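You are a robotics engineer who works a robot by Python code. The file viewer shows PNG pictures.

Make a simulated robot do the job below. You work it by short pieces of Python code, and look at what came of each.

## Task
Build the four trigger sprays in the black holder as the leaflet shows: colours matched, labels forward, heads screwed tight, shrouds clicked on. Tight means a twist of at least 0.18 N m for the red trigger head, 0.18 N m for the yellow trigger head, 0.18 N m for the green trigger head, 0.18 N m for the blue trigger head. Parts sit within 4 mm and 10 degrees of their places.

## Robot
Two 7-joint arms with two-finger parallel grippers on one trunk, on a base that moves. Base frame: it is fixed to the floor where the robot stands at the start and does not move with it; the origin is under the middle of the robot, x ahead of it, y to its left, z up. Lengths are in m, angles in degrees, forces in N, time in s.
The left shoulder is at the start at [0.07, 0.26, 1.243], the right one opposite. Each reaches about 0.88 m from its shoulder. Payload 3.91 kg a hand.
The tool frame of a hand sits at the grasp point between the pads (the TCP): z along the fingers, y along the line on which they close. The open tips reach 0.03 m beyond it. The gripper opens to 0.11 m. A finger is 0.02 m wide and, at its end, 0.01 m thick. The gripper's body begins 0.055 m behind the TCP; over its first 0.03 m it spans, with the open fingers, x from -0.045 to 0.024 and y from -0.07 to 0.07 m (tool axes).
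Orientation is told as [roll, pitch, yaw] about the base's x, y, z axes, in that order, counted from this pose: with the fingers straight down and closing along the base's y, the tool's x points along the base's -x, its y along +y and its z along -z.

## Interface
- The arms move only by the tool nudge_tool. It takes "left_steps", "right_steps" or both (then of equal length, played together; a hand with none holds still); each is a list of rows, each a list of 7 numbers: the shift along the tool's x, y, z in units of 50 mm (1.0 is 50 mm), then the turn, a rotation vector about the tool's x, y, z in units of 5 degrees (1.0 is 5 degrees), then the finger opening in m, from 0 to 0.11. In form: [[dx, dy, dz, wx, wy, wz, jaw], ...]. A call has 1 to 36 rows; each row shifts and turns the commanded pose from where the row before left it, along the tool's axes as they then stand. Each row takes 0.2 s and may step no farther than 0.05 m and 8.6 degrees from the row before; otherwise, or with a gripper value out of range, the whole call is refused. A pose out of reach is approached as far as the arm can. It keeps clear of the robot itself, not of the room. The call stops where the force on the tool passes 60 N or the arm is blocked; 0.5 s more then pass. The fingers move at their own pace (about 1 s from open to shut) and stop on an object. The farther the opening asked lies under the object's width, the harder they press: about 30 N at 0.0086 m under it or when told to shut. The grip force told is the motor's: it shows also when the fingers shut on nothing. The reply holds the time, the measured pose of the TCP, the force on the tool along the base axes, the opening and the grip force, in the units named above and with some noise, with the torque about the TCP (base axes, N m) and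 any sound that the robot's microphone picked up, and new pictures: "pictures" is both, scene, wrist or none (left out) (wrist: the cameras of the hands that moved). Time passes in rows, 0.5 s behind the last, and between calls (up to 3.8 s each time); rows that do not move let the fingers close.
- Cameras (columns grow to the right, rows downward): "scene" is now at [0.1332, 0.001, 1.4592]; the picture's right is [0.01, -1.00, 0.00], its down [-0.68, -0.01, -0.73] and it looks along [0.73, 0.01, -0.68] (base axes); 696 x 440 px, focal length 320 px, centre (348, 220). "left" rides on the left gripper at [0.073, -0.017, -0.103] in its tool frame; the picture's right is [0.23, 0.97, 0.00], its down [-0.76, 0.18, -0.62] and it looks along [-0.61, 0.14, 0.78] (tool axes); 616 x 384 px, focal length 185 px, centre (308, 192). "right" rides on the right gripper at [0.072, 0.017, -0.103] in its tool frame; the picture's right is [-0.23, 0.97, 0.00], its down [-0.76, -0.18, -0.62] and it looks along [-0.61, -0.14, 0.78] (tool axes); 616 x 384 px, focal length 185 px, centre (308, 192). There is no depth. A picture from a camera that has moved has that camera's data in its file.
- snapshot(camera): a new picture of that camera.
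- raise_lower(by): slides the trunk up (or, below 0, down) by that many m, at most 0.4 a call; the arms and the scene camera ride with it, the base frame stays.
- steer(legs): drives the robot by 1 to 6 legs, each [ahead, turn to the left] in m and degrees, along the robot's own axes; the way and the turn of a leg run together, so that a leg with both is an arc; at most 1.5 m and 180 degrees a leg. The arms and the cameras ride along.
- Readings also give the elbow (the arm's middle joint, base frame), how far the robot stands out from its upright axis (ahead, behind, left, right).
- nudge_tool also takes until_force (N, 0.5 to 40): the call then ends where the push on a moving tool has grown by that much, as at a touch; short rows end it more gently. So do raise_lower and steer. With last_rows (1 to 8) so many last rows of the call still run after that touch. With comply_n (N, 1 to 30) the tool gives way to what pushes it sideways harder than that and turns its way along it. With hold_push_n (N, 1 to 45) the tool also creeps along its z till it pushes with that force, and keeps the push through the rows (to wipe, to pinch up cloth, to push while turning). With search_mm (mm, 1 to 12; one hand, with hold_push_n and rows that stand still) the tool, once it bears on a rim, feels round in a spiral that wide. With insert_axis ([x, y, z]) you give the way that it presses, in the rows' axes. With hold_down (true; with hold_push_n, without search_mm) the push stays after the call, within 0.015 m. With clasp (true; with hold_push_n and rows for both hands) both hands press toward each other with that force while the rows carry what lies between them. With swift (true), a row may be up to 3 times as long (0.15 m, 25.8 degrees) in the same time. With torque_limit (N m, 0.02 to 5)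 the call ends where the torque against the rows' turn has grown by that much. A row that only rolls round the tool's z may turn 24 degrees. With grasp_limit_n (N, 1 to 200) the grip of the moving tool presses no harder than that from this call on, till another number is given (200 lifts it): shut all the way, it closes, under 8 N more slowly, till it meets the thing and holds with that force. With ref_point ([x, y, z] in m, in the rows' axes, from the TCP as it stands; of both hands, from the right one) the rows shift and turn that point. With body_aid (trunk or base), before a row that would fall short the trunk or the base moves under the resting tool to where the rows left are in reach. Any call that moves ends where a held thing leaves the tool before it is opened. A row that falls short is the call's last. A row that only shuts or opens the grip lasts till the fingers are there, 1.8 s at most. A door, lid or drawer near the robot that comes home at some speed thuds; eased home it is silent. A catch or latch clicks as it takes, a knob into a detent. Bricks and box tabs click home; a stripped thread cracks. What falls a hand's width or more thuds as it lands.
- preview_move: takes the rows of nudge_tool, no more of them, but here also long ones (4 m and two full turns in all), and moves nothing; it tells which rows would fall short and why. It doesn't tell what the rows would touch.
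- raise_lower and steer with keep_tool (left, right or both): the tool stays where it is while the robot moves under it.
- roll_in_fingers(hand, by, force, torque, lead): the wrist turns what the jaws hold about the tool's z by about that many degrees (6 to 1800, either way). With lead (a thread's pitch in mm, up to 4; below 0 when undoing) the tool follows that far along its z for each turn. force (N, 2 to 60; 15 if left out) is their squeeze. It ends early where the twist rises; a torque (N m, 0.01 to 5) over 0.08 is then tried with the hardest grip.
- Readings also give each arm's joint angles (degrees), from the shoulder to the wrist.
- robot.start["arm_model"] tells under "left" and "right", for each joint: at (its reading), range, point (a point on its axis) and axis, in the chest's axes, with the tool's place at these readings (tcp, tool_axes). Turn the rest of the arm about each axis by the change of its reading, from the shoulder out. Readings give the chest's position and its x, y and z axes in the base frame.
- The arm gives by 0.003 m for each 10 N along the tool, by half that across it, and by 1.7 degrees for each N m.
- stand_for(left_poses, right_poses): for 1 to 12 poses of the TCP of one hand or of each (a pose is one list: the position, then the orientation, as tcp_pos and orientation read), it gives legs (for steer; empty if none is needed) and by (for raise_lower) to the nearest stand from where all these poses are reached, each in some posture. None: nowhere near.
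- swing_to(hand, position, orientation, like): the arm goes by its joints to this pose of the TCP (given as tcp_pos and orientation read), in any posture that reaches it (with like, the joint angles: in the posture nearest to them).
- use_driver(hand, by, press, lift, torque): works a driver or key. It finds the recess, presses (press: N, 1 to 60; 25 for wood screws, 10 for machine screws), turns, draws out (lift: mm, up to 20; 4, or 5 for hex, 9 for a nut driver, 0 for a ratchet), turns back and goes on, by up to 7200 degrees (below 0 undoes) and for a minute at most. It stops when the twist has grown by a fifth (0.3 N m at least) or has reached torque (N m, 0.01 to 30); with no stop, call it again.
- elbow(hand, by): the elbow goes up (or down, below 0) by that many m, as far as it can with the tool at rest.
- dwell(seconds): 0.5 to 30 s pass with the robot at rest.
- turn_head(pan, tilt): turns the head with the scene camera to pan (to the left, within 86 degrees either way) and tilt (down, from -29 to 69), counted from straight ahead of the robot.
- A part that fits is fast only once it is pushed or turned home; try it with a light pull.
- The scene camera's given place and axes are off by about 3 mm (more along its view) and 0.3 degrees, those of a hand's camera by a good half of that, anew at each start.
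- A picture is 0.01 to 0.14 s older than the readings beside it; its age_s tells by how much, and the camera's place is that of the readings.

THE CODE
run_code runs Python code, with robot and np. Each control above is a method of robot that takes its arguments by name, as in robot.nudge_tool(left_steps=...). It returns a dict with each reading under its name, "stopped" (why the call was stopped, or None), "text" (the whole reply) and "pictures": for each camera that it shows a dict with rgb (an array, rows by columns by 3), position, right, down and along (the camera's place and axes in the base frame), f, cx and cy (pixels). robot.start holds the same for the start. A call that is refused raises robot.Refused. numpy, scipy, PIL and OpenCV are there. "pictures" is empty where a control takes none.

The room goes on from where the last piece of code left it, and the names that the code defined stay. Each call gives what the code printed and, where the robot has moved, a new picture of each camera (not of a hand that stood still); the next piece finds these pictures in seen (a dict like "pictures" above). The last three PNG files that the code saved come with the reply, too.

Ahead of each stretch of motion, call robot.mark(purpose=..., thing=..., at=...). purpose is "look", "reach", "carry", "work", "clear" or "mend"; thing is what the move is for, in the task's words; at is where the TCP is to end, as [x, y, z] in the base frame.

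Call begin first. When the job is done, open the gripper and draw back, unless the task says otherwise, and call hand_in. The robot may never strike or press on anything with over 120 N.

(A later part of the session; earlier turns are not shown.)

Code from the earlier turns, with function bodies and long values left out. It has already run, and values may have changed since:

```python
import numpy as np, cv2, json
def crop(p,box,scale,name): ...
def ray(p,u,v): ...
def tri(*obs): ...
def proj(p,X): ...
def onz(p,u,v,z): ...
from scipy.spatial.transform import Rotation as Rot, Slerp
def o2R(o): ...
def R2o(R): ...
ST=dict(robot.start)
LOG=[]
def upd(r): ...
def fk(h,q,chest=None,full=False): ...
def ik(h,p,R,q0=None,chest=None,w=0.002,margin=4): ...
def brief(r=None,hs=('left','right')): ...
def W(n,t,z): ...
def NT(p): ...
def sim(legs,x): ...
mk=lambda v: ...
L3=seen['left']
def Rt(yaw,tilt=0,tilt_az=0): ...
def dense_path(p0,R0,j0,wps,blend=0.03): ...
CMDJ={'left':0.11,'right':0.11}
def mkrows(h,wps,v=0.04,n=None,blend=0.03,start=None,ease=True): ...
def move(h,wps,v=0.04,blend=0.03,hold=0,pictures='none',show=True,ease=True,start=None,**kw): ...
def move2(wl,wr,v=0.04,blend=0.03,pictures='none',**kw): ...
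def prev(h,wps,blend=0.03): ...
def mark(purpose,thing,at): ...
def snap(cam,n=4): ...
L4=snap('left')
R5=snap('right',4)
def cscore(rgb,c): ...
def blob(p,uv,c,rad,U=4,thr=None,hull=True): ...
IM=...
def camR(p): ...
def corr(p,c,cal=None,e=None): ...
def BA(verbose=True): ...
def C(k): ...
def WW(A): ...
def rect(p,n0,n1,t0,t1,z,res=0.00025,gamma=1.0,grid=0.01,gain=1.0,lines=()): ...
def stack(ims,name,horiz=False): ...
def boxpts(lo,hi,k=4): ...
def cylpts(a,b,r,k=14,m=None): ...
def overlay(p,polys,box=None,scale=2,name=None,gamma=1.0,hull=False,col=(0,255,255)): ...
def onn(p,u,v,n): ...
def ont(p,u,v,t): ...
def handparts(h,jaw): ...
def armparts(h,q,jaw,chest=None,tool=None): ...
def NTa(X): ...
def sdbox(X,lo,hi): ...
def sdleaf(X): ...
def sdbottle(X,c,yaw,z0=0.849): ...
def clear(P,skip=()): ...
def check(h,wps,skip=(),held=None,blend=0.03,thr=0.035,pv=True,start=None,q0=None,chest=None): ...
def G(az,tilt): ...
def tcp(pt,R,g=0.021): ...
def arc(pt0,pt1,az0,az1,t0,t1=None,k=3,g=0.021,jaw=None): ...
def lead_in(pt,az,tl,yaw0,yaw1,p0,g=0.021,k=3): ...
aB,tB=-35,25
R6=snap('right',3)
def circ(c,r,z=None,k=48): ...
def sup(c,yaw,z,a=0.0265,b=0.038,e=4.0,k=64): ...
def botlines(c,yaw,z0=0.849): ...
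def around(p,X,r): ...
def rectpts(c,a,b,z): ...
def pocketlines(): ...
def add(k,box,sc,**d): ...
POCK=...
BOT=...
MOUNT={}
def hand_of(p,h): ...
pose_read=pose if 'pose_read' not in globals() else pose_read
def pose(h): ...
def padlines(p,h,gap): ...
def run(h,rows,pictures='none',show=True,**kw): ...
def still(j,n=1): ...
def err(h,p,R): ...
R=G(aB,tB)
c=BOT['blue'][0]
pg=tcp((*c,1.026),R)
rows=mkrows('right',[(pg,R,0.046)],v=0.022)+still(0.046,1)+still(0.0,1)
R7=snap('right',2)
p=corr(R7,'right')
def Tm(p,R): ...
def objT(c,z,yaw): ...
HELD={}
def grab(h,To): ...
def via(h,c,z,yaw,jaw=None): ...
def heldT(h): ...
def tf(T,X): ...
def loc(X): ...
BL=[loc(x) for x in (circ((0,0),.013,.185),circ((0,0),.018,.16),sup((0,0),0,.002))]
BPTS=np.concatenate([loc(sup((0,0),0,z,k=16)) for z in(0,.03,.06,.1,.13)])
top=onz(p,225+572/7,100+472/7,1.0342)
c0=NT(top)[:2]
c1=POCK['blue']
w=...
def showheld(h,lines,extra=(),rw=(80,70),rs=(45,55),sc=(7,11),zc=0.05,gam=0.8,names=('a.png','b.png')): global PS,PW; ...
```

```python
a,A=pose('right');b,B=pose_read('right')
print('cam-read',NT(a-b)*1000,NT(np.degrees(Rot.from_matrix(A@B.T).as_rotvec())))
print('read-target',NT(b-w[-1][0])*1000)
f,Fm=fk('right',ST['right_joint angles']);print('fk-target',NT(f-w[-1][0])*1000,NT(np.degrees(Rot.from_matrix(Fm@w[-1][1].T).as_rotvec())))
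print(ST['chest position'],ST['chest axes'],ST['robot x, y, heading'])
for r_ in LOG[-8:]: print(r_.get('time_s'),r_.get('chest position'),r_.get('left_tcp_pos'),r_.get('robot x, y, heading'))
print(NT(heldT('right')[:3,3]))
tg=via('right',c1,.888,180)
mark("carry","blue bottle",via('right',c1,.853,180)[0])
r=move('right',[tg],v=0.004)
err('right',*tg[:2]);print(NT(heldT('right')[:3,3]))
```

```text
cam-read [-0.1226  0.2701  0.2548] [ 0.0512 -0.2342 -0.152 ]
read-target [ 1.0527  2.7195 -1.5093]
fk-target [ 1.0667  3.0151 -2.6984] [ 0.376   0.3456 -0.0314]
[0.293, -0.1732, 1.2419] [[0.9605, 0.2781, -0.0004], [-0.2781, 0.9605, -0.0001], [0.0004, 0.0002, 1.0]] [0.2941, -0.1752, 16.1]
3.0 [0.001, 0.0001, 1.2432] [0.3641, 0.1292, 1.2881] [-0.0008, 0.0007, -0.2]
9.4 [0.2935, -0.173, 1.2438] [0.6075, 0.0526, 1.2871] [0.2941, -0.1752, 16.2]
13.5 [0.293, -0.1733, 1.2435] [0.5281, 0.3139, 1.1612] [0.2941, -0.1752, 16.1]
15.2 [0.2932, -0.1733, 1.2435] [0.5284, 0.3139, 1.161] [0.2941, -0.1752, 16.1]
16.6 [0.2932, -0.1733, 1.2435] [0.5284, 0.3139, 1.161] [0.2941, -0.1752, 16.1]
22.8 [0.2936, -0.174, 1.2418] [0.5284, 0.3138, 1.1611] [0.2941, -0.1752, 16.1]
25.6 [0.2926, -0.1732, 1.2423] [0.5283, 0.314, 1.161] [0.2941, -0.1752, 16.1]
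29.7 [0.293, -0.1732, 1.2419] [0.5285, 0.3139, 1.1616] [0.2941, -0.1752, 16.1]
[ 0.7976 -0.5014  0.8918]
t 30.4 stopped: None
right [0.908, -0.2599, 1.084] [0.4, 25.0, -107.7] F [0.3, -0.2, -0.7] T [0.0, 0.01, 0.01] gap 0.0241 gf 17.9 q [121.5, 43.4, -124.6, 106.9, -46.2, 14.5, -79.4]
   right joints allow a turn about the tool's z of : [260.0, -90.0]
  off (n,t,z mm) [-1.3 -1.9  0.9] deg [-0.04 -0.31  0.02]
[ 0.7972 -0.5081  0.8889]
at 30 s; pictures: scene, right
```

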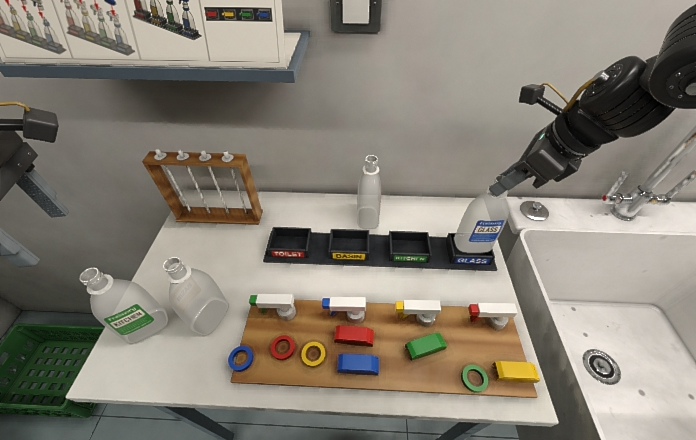

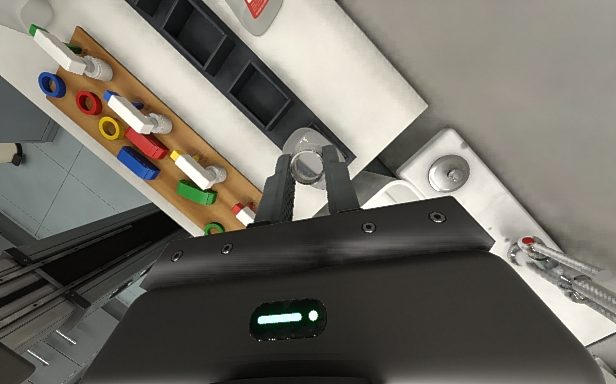

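```python
CMD={h:pose(h) for h in('left','right')}
def integrate(pR,rows):
    p,R=pR[0].copy(),pR[1].copy()
    for r in rows:
        p=p+R@np.array(r[:3])*0.05;R=R@Rot.from_rotvec(np.radians(np.array(r[3:6])*5)).as_matrix()
    return p,R
def resid(h):
    a,A=pose(h);return np.round(NT(a-CMD[h][0])*1000,1),np.round(NT(np.degrees(Rot.from_matrix(A@CMD[h][1].T).as_rotvec())),2)
def after(h,rows,r,kw):
    CMDJ[h]=rows[-1][6];CMD[h]=integrate(CMD[h],rows)
    if r['stopped'] or any(k in kw for k in('hold_push_n','comply_n','search_mm')):
        print('  (re-based)',h,resid(h));CMD[h]=pose(h)
    else: print('  actual-cmd',h,*resid(h))
def brief(r=None,hs=('left','right')):
    r=r or ST
    print('t',r.get('time_s'),'stopped:',r.get('stopped'))
    for h in hs:
        if h+'_tcp_pos' in r: print(' ',h,NT(r[h+'_tcp_pos']),'F',np.round(NT(r[h+'_contact_force']),1),'T',np.round(NT(r[h+'_torque']),2),'gap',r[h+'_finger_gap'],'gf',r[h+'_gripper_force'],'q',r[h+'_joint angles'])
    known=set(robot.start.keys())
    for k,v in r.items():
        if k not in known and not any(k.startswith(o) for o in('left','right') if o not in hs): print('  ',k,':',v)
def run(h,rows,pictures='none',**kw):
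    while rows:
        part,rows=rows[:36],rows[36:]
        r=upd(robot.nudge_tool(**{h+'_steps':part},pictures=pictures,**kw));brief(r,(h,));after(h,part,r,kw)
        if r['stopped']: break
    return r
def run2(a,b,pictures='none',**kw):
    while a:
        pa,a,pb,b=a[:36],a[36:],b[:36],b[36:]
        r=upd(robot.nudge_tool(left_steps=pa,right_steps=pb,pictures=pictures,**kw));brief(r);after('left',pa,r,kw);after('right',pb,r,kw)
        if r['stopped']: break
    return r
_mk=mkrows if '_mk' not in globals() else _mk
def mkrows(h,wps,v=0.04,n=None,blend=0.03,start=None,ease=True): return _mk(h,wps,v,n,blend,start or CMD[h],ease)
def move(h,wps,v=0.04,blend=0.03,hold=0,ease=True,**kw):
    rows=mkrows(h,wps,v,blend=blend,ease=ease);return run(h,rows+still(rows[-1][6],hold),**kw)
def move2(wl,wr,v=0.04,blend=0.03,hold=0,**kw):
    n=max(len(mkrows('left',wl,v,blend=blend)),len(mkrows('right',wr,v,blend=blend)))
    a=mkrows('left',wl,n=n,blend=blend);b=mkrows('right',wr,n=n,blend=blend)
    return run2(a+still(a[-1][6],hold),b+still(b[-1][6],hold),**kw)
c1b=c1+[0,0.0003]
r=move('right',[via('right',c1b,.887,180),via('right',c1b,.848,180)],v=0.004,blend=0.001,ease=False,until_force=3)
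print(NT(heldT('right')[:3,3]))
showheld('right',BL,[rectpts(c1,.029,.04,.885)],zc=0.08)
```

```text
t 33.1 stopped: stopped in row 11 (right hand): the force on the tool changed by as much as was asked; the commanded pose now lies on the row's line, as far along as the tool got
  right [ 0.7945 -0.5126  1.0504] F [0.1 0.4 0.2] T [ 0.06  0.05 -0.01] gap 0.0241 gf 17.5 q [117.1, 43.3, -124.9, 106.5, -44.1, 11.1, -80.7]
   right joints allow a turn about the tool's z of : [260.0, -90.0]
   stopped in row 11 (right hand) : the force on the tool changed by as much as was asked; the commanded pose now lies on the row's line, as far along as the tool got
  (re-based) right (array([1.8, 0.3, 6.8]), array([ 0.12, -0.04, -0.06]))
[ 0.7994 -0.505   0.8548]
boxes (234, 87, 394, 227) (432, 174, 522, 284)
at 33 s; pictures: scene, right, a.png, b.png
```

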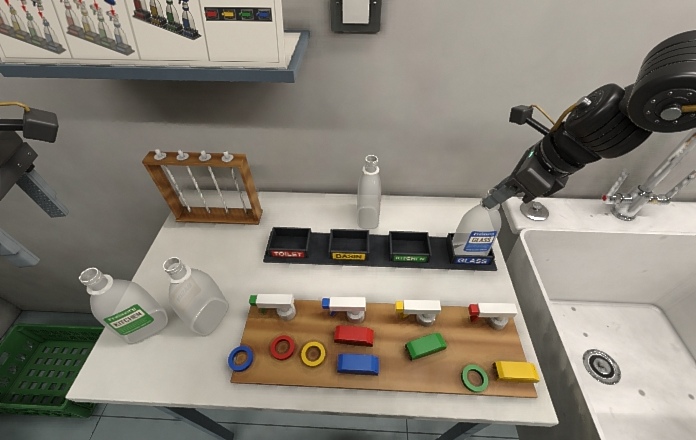

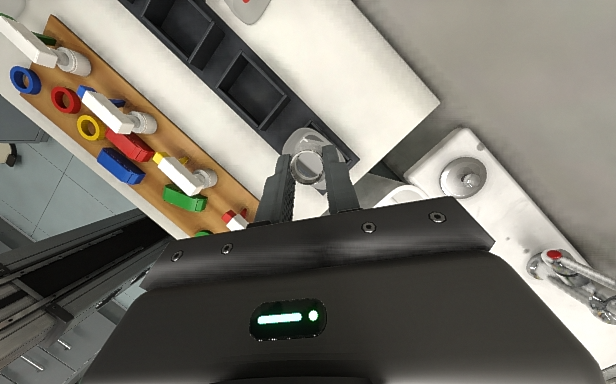

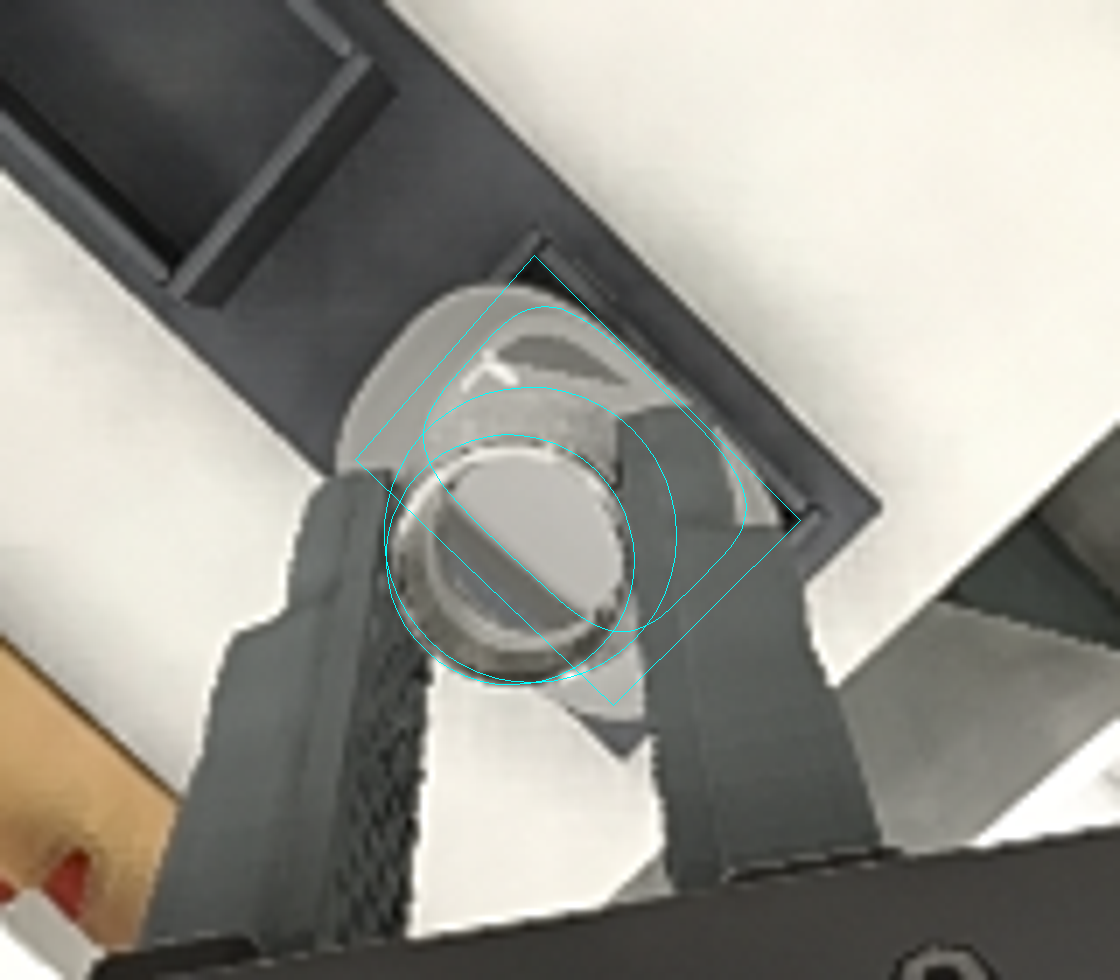

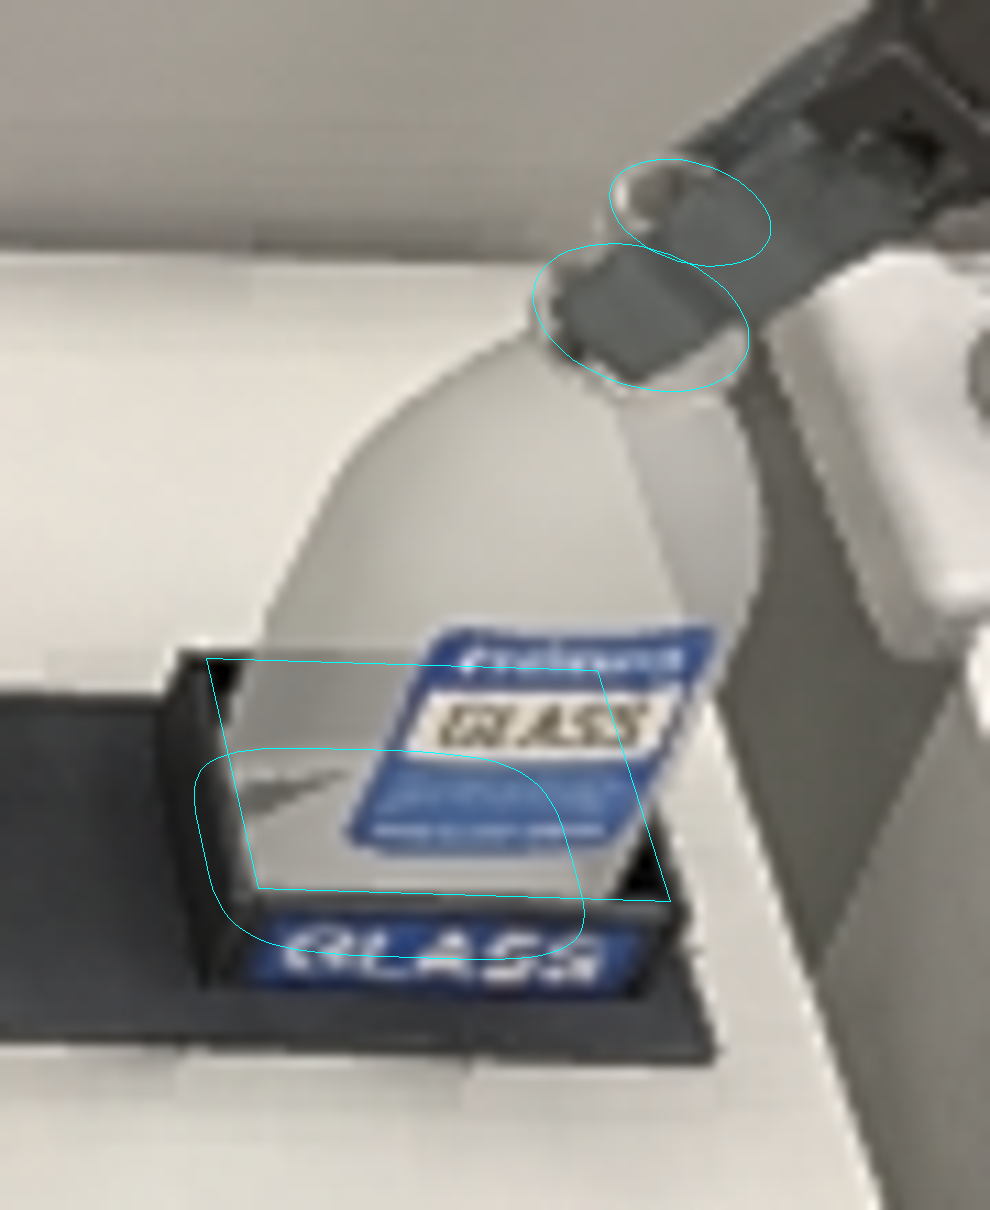

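```python
BOT['blue']=(np.array([0.799,-0.505]),180,.8545)
def turned(wps,dh):
    b=np.array([*ST['robot x, y, heading'][:2],0]);Q=Rot.from_euler('z',-dh,degrees=True).as_matrix()
    return [(b+Q@(w[0]-b),Q@w[1],w[2] if len(w)>2 else None) for w in wps]
def chest_at(dh=0,dz=0):
    b=np.array([*ST['robot x, y, heading'][:2],0]);Q=Rot.from_euler('z',dh,degrees=True).as_matrix()
    return b+Q@(np.array(ST['chest position'])-b)+[0,0,dz],Q@np.array(ST['chest axes']).T
def prevl(h,wps,dh=0,dz=0):
    p,R=CMD[h];rows=[]
    for w in turned(wps,dh):
        pn=w[0]-[0,0,dz];rows.append([*map(float,R.T@(pn-p)/.05),*map(float,np.degrees(Rot.from_matrix(R.T@w[1]).as_rotvec())/5),CMDJ[h]]);p,R=pn,w[1]
    return robot.preview_move(**{h+'_steps':rows})['text'][:260]
def P(pt,az,tl,g=0.021,jaw=None): R=G(az,tl);return (tcp(pt,R,g),R,jaw)
for dh in (0,6,10,14):
    print('dh',dh)
    print(' red',prevl('right',[P((.8,-.5,1.09),55,25),P((.9,-.279,1.08),80,45),P((.9,-.279,1.026),80,45),P((.9,-.279,1.075),80,45),P((.8,-.25,1.075),35,45),P((.8,-.101,1.075),-10,45),P((.8,-.101,1.03),-10,45)],dh))
    print(' green',prevl('left',[P((.6,.15,1.085),-35,22),P((.6,.15,1.026),-35,22),P((.6,.15,1.08),-35,22),P((.715,.11,1.08),-45,22),P((.715,-.1,1.08),-55,22),P((.715,-.28,1.08),-69,22),P((.798,-.371,1.08),-69,22),P((.798,-.371,1.03),-69,22)],dh))
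    for a0,a1,tl in((-30,-50,75),(-20,-60,65)):
        print(' tube',prevl('left',[P((.75,.15,1.12),-30,50),P((.89,.024,1.05),a0,tl),P((.89,.024,1.21),a0,tl),P((.76,-.05,1.21),a0,tl),P((.76,-.3,1.21),(a0+a1)/2,tl),P((.798,-.506,1.21),a1,tl),P((.798,-.506,1.05),a1,tl)],dh))
    print(' bluering R',prevl('right',[P((.8,-.5,1.09),55,25),P((.65,-.25,1.09),65,25),P((.543,-.052,.92),80,25),P((.543,-.052,.865),80,25)],dh))
```

```text
dh 0
 red right hand would fall short: row 6, 7 (row 6: joint 2, 5 at its end (1 is at the shoulder); short by 0.027 m and 8.0 degrees; another posture of the arm reaches the last pose; with body_aid the robot looks for a place from which the rows are in reach)
 green every row is in reach
 tube left hand would fall short: row 6, 7 (row 6: the arm would meet the other arm; short by 0.016 m and 1.0 degrees; another posture of the arm reaches the last pose; with body_aid the robot looks for a place from which the rows are in reach)
 tube left hand would fall short: row 6, 7 (row 6: the arm would meet the other arm; short by 0.01 m and 1.0 degrees; another posture of the arm reaches the last pose; with body_aid the robot looks for a place from which the rows are in reach)
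 bluering R every row is in reach
dh 6
 red right hand would fall short: row 6, 7 (row 6: the arm would meet the robot's body; short by 0.024 m and 7.0 degrees; another posture of the arm reaches the last pose; with body_aid the robot looks for a place from which the rows are in reach)
 green every row is in reach
 tube left hand would fall short: row 6, 7 (row 6: the arm would meet the other arm; short by 0.068 m and 3.0 degrees; another posture of the arm reaches the last pose; with body_aid the robot looks for a place from which the rows are in reach)
 tube left hand would fall short: row 6, 7 (row 6: the arm would meet the other arm; short by 0.062 m and 6.0 degrees; another posture of the arm reaches the last pose; with body_aid the robot looks for a place from which the rows are in reach)
 bluering R every row is in reach
dh 10
 red right hand would fall short: row 6 (row 6: the arm would meet the robot's body; short by 0.009 m and 3.0 degrees; the last pose is in reach with the trunk moved by 0.05 m; with body_aid the robot looks for a place from which the rows are in reach)
 green every row is in reach
 tube left hand would fall short: row 6, 7 (row 6: the arm would meet the other arm; short by 0.088 m and 4.0 degrees; another posture of the arm reaches the last pose; with body_aid the robot looks for a place from which the rows are in reach)
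 tube left hand would fall short: row 6, 7 (row 6: the arm would meet the other arm; short by 0.085 m and 8.0 degrees; another posture of the arm reaches the last pose; with body_aid the robot looks for a place from which the rows are in reach)
 bluering R every row is in reach
dh 14
 red every row is in reach
 green left hand would fall short: row 7, 8 (row 7: the arm would meet the robot's body; short by 0.012 m and 0.0 degrees; no clear posture reaches the last pose from here; it does with the base 0.1 m ahead and 0.0 to the left; it does with the tool turned by [-6.0, 
 tube left hand would fall short: row 6, 7 (row 6: the arm would meet the other arm; short by 0.099 m and 5.0 degrees; another posture of the arm reaches the last pose; with body_aid the robot looks for a place from which the rows are in reach)
 tube left hand would fall short: row 6, 7 (row 6: the arm would meet the other arm; short by 0.102 m and 10.0 degrees; the last pose is in reach with the trunk moved by 0.05 m; with body_aid the robot looks for a place from which the rows are in reach)
 bluering R every row is in reach
at 33 s; pictures: scene
```

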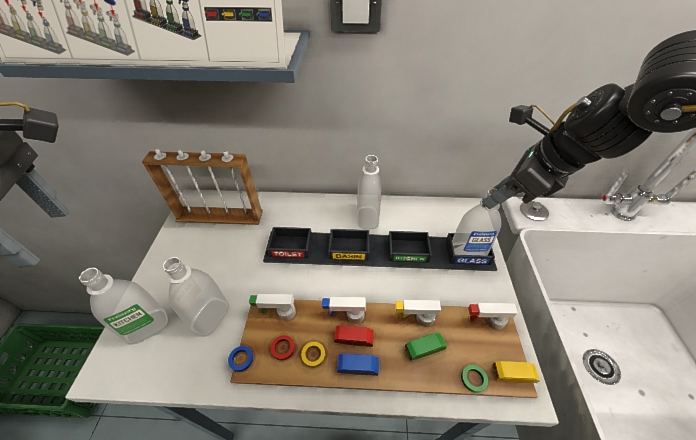

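```python
def redpath(a,tl):
    return [P((.799,-.505,1.075),55,25,jaw=.05),P((.9,-.279,1.08),a,tl),P((.9,-.279,1.026),a,tl,jaw=.045),P((.9,-.279,1.072),a,tl,jaw=.025),P((.81,-.25,1.078),a-35,tl),P((.795,-.17,1.078),a-70,tl),P((.799,-.101,1.072),a-90,tl),P((.799,-.101,1.03),a-90,tl)]
for dh in (0,8,10):
  for a,tl in((90,45),(90,48),(95,47)):
    print(dh,a,tl,prevl('right',redpath(a,tl),dh))
for a,tl in((90,45),(90,48),(95,47)):
    check('right',redpath(a,tl),skip=['bot_blue','bot_red'],pv=False,chest=chest_at(10),blend=0.015)
```

```text
0 90 45 right hand would fall short: row 7, 8 (row 7: joint 2, 5 at its end (1 is at the shoulder); short by 0.007 m and 2.0 degrees; another posture of the arm reaches the last pose; with body_aid the robot looks for a place from which the rows are in reach)
0 90 48 right hand would fall short: row 7, 8 (row 7: joint 2, 5 at its end (1 is at the shoulder); short by 0.01 m and 3.0 degrees; another posture of the arm reaches the last pose; with body_aid the robot looks for a place from which the rows are in reach)
0 95 47 every row is in reach
8 90 45 every row is in reach
8 90 48 every row is in reach
8 95 47 every row is in reach
10 90 45 every row is in reach
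10 90 48 every row is in reach
10 95 47 every row is in reach
 near: {'shelf': (30, 'cam', 0.89), 'wall': (15, 'body', 0.34)} ikerr 0.0 q [ 112.  -20. -118.   89.  -76.  -18.   29.]
 near: {'wall': (15, 'body', 0.34)} ikerr 0.0 q [ 112.  -21. -119.   89.  -78.  -21.   31.]
 near: {'shelf': (34, 'cam', 0.89), 'wall': (6, 'body', 0.33)} ikerr 0.0 q [ 112.  -18. -117.   93.  -75.  -24.   26.]
at 33 s; pictures: scene
```

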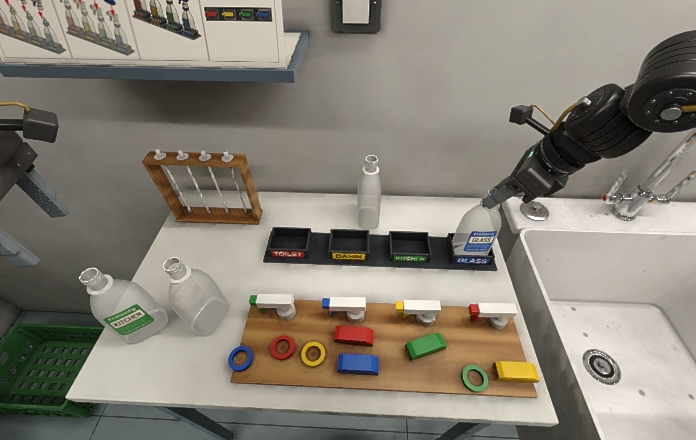

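```python
p0,R0_=CMD['right']
up=p0+[0,0,0.055]
mark("clear","blue bottle",up)
run('right',still(0.05,1)+mkrows('right',[(p0,R0_,0.05),(up,R0_,0.05)],v=0.03,blend=0)[0:0]+[r_[:6]+[0.05] for r_ in mkrows('right',[(up,R0_)],v=0.03)])
aR,tR=88,46
wp=P((.9,-.279,1.075),aR,tR,jaw=.05)
mark("reach","red bottle",wp[0])
def steer(legs,**kw):
    r=upd(robot.steer(legs=legs,**kw));print('base',r['robot x, y, heading'],r['stopped'])
    for h in CMD: CMD[h]=pose(h)
    return r
r=steer([[0,9]])
check('right',[wp],start=CMD['right'])
r=move('right',[wp],v=0.04,hold=1)
R8=snap('right',3);IM['R8']=(R8,'right',1);P8=snap('scene',4);IM['P8']=(P8,'scene',1)
p=C('R8');overlay(p,botlines(*BOT['red'][:2])+pocketlines(),around(p,W(.87,-.25,.98),(110,90)),6,'a.png')
p=C('P8');overlay(p,botlines(*BOT['red'][:2])+pocketlines()+botlines(*BOT['blue']),around(p,W(.82,-.33,.94),(160,90)),5,'b.png',0.8)
```

```text
t 34.7 stopped: None
  right [ 0.7954 -0.5119  1.1059] F [0.3 0.  0.6] T [ 0.03 -0.02  0.  ] gap 0.05 gf 0.0 q [122.8, 43.2, -122.4, 105.9, -48.9, 16.7, -79.1]
   right joints allow a turn about the tool's z of : [260.0, -100.0]
  actual-cmd right [-1.2  0.2 -0. ] [-0.17 -0.1   0.07]
base [0.2906, -0.1711, 24.9] None
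 near: {'wall': (16, 'body', 0.99), 'bot_red': (28, 'f1', 0.99)} ikerr 0.0 q [ 106.   32. -117.   80.  -27.   35. -101.]
  every row is in reach
t 37.9 stopped: None
  right [ 0.901  -0.294   1.0878] F [ 0.9  0.2 -0.1] T [-0.03 -0.03  0.04] gap 0.05 gf 0.1 q [105.1, 31.5, -115.4, 79.2, -28.1, 34.8, -101.6]
   right joints allow a turn about the tool's z of : [300.0, -90.0]
  actual-cmd right [ 0.5 -0.5 -1.7] [0.24 0.27 0.11]
at 38 s; pictures: scene, right, left, a.png, b.png
```

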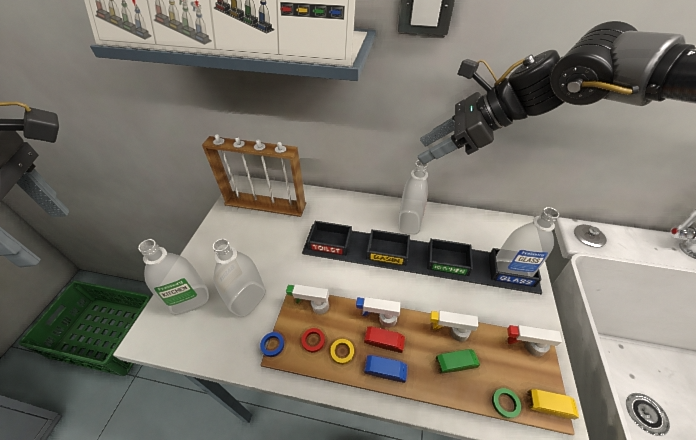

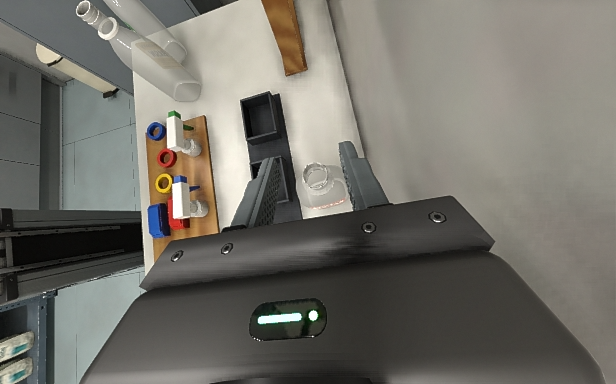

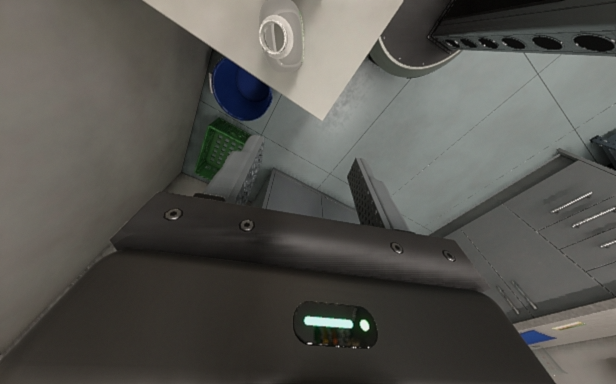

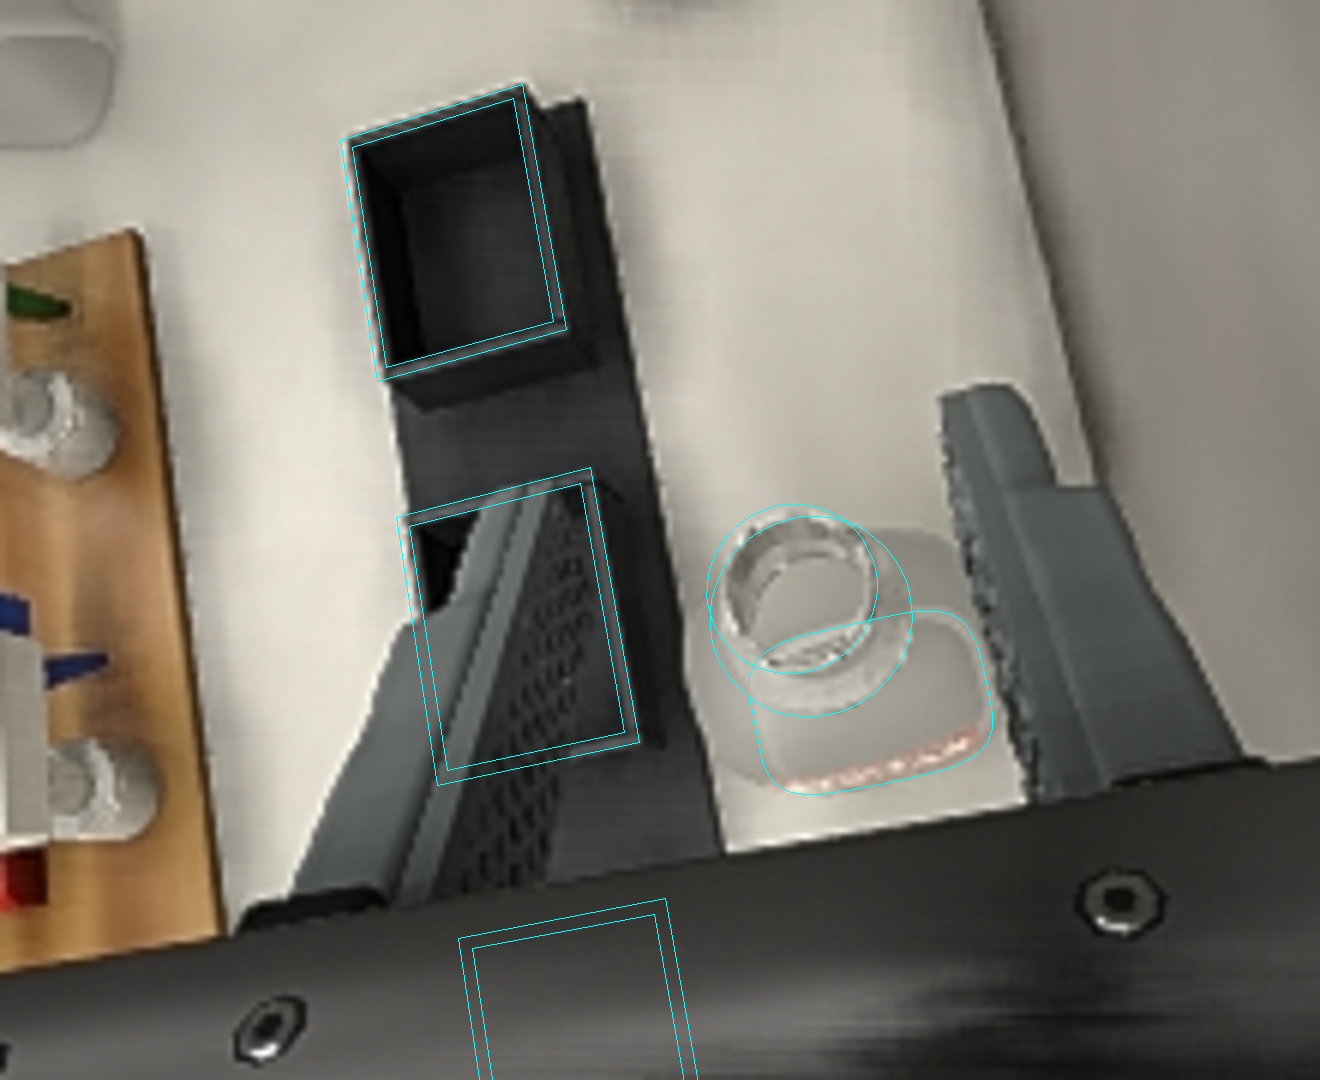

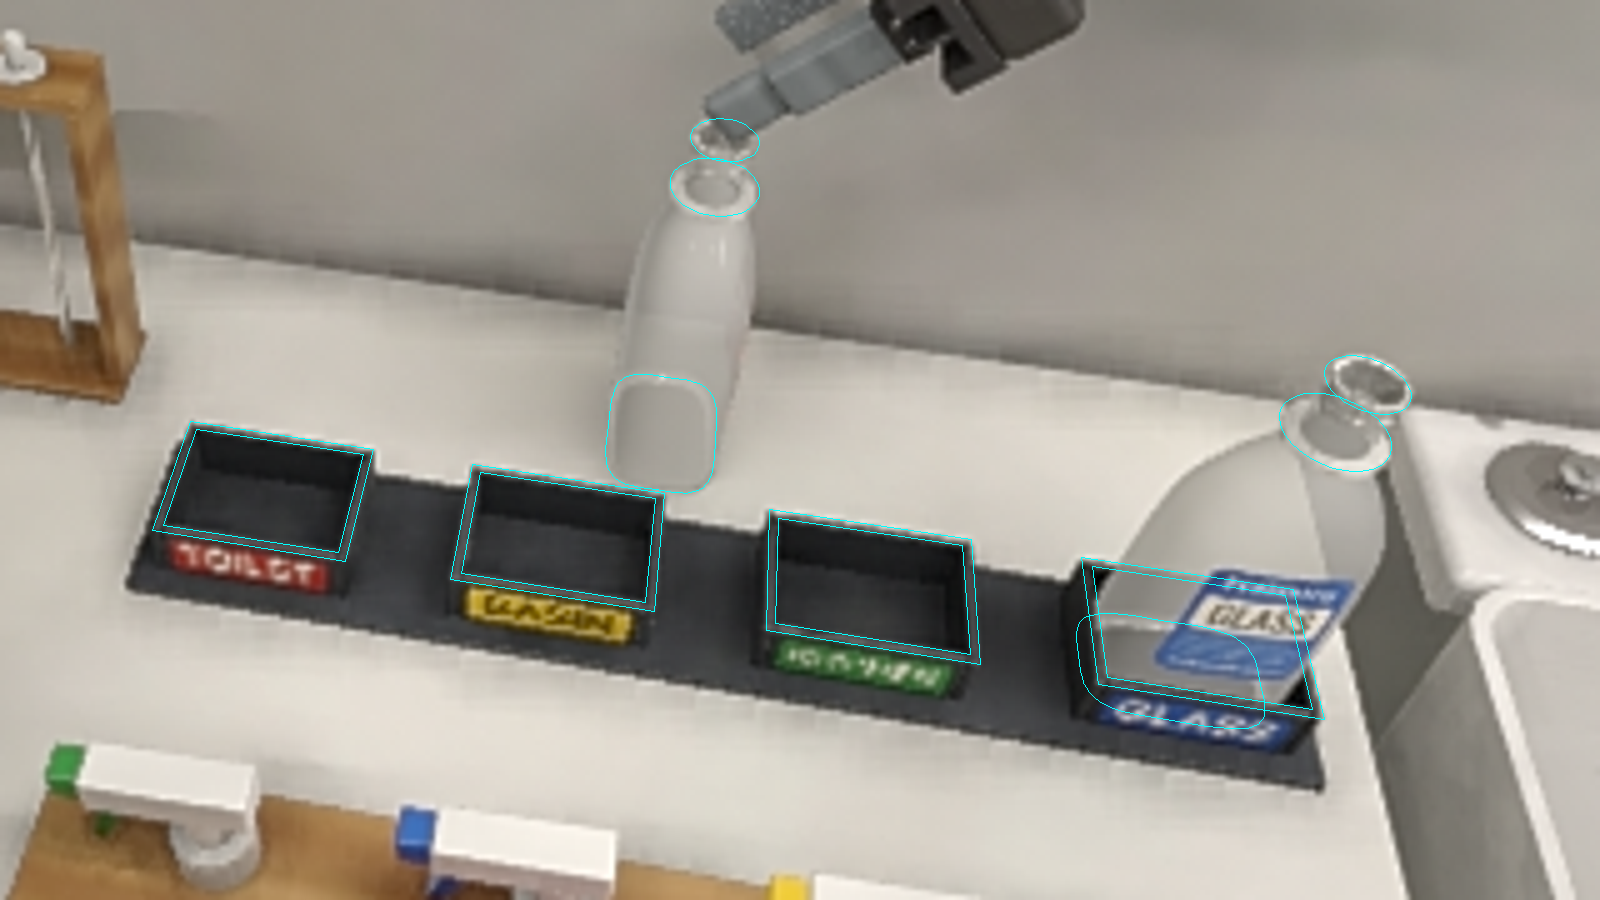

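```python
c0=np.array([0.9005,-0.2792]);wp=P((*c0,1.0275),aR,tR,jaw=.044)
mark("reach","red bottle",wp[0])
r=run('right',mkrows('right',[wp],v=0.022)+still(.044)+still(0),grasp_limit_n=22)
assert 0.021<ST['right_finger_gap']<0.028
def neck_in_jaws(h,c,z):
    a,A=pose(h);X=W(*c,z);X=X-A[:,1]*((X-a)@A[:,1]);return NT(X)[:2]
c0=neck_in_jaws('right',c0,1.026);print(c0)
grab('right',objT(c0,.849,270));c1=POCK['red']
w=[via('right',c0,.902,270),via('right',(.815,-.25),.905,235),via('right',(.795,-.17),.905,200),via('right',c1,.902,180),via('right',c1,.892,180)]
check('right',w,skip=['bot_red'],held=tf(HELD['right'],BPTS),blend=0.018)
showheld('right',BL,zc=0.1)
```

```text
t 40.5 stopped: None
  right [ 0.9003 -0.2956  1.0404] F [-0.5  0.7  0.4] T [0.03 0.05 0.05] gap 0.024 gf 20.3 q [100.3, 31.2, -116.0, 78.2, -25.8, 32.6, -104.0]
   right_mean force : [0.11, 0.01, -0.01]
   right joints allow a turn about the tool's z of : [310.0, -80.0]
  actual-cmd right [-0.6 -0.3 -0.4] [ 0.35  0.29 -0.07]
[ 0.8999 -0.2792]
 near: {'shelf': (34, 'cam', 0.93), 'wall': (16, 'body', 0.04), 'table': (0, 'held', 0.0), 'holder': (6, 'held', 1.0)} ikerr 0.0 q [ 115.  -20. -113.   86.  -80.  -16.   27.]
  every row is in reach
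boxes (238, 112, 398, 252) (370, 138, 460, 248)
at 41 s; pictures: scene, right, a.png, b.png
```

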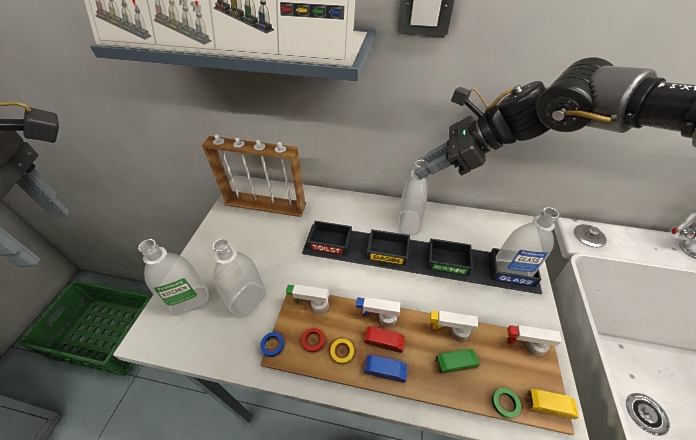

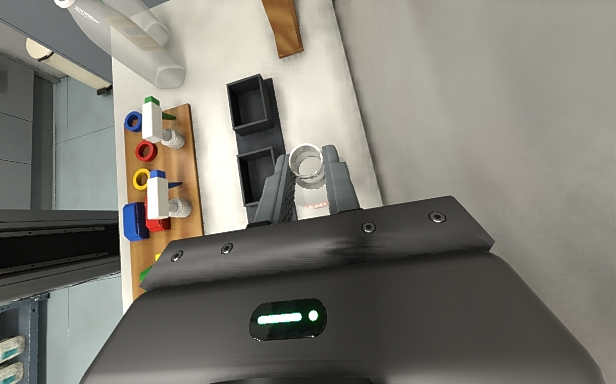

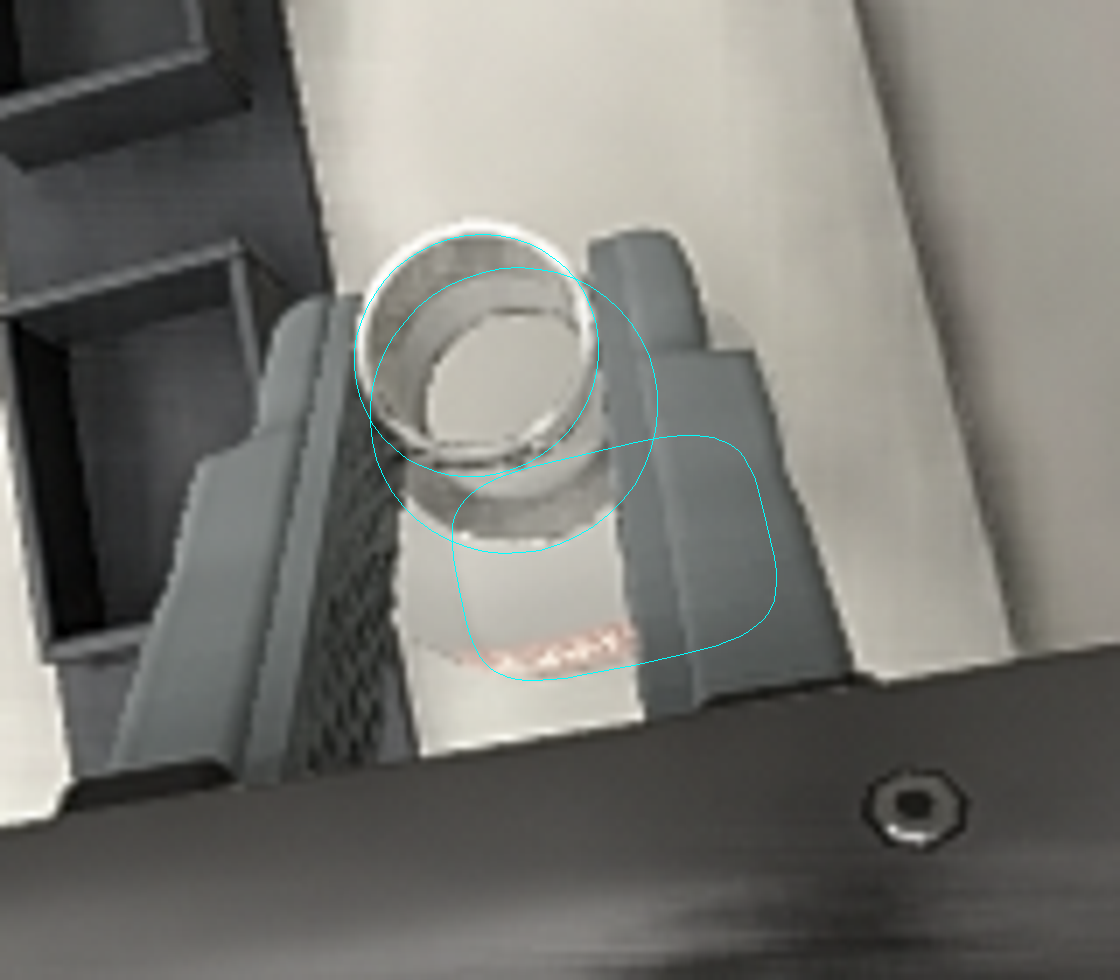

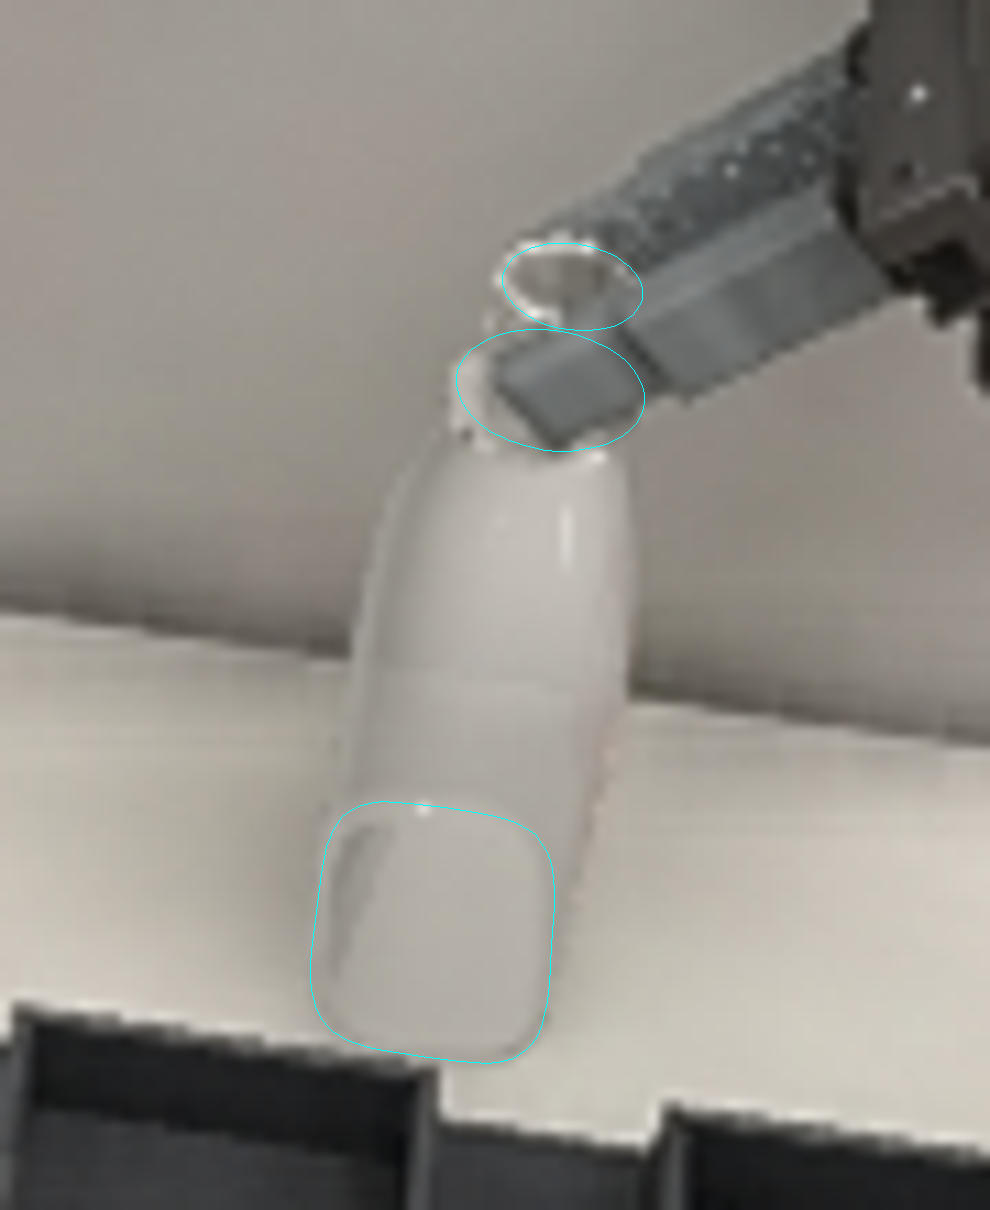

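```python
mark("carry","red bottle",via('right',c1,.855,180)[0])
r=move('right',w,v=0.032,blend=0.018,hold=1)
print(NT(heldT('right')[:3,3]))
showheld('right',BL,[rectpts(c1,.029,.04,.885)],zc=0.06)
```

```text
t 45.0 stopped: None
  right [ 0.7834 -0.1004  1.0825] F [ 0.1 -0.1 -0.9] T [-0.02 -0.03  0.01] gap 0.024 gf 20.1 q [116.9, -21.4, -116.1, 87.6, -77.1, -14.3, 29.1]
   right joints allow a turn about the tool's z of : [140.0, 0.0]
  actual-cmd right [-1.7 -0.1 -1.1] [-0.03 -0.02  0.14]
[ 0.7976 -0.1014  0.8909]
boxes (241, 116, 401, 256) (283, 160, 373, 270)
at 45 s; pictures: scene, right, a.png, b.png
```

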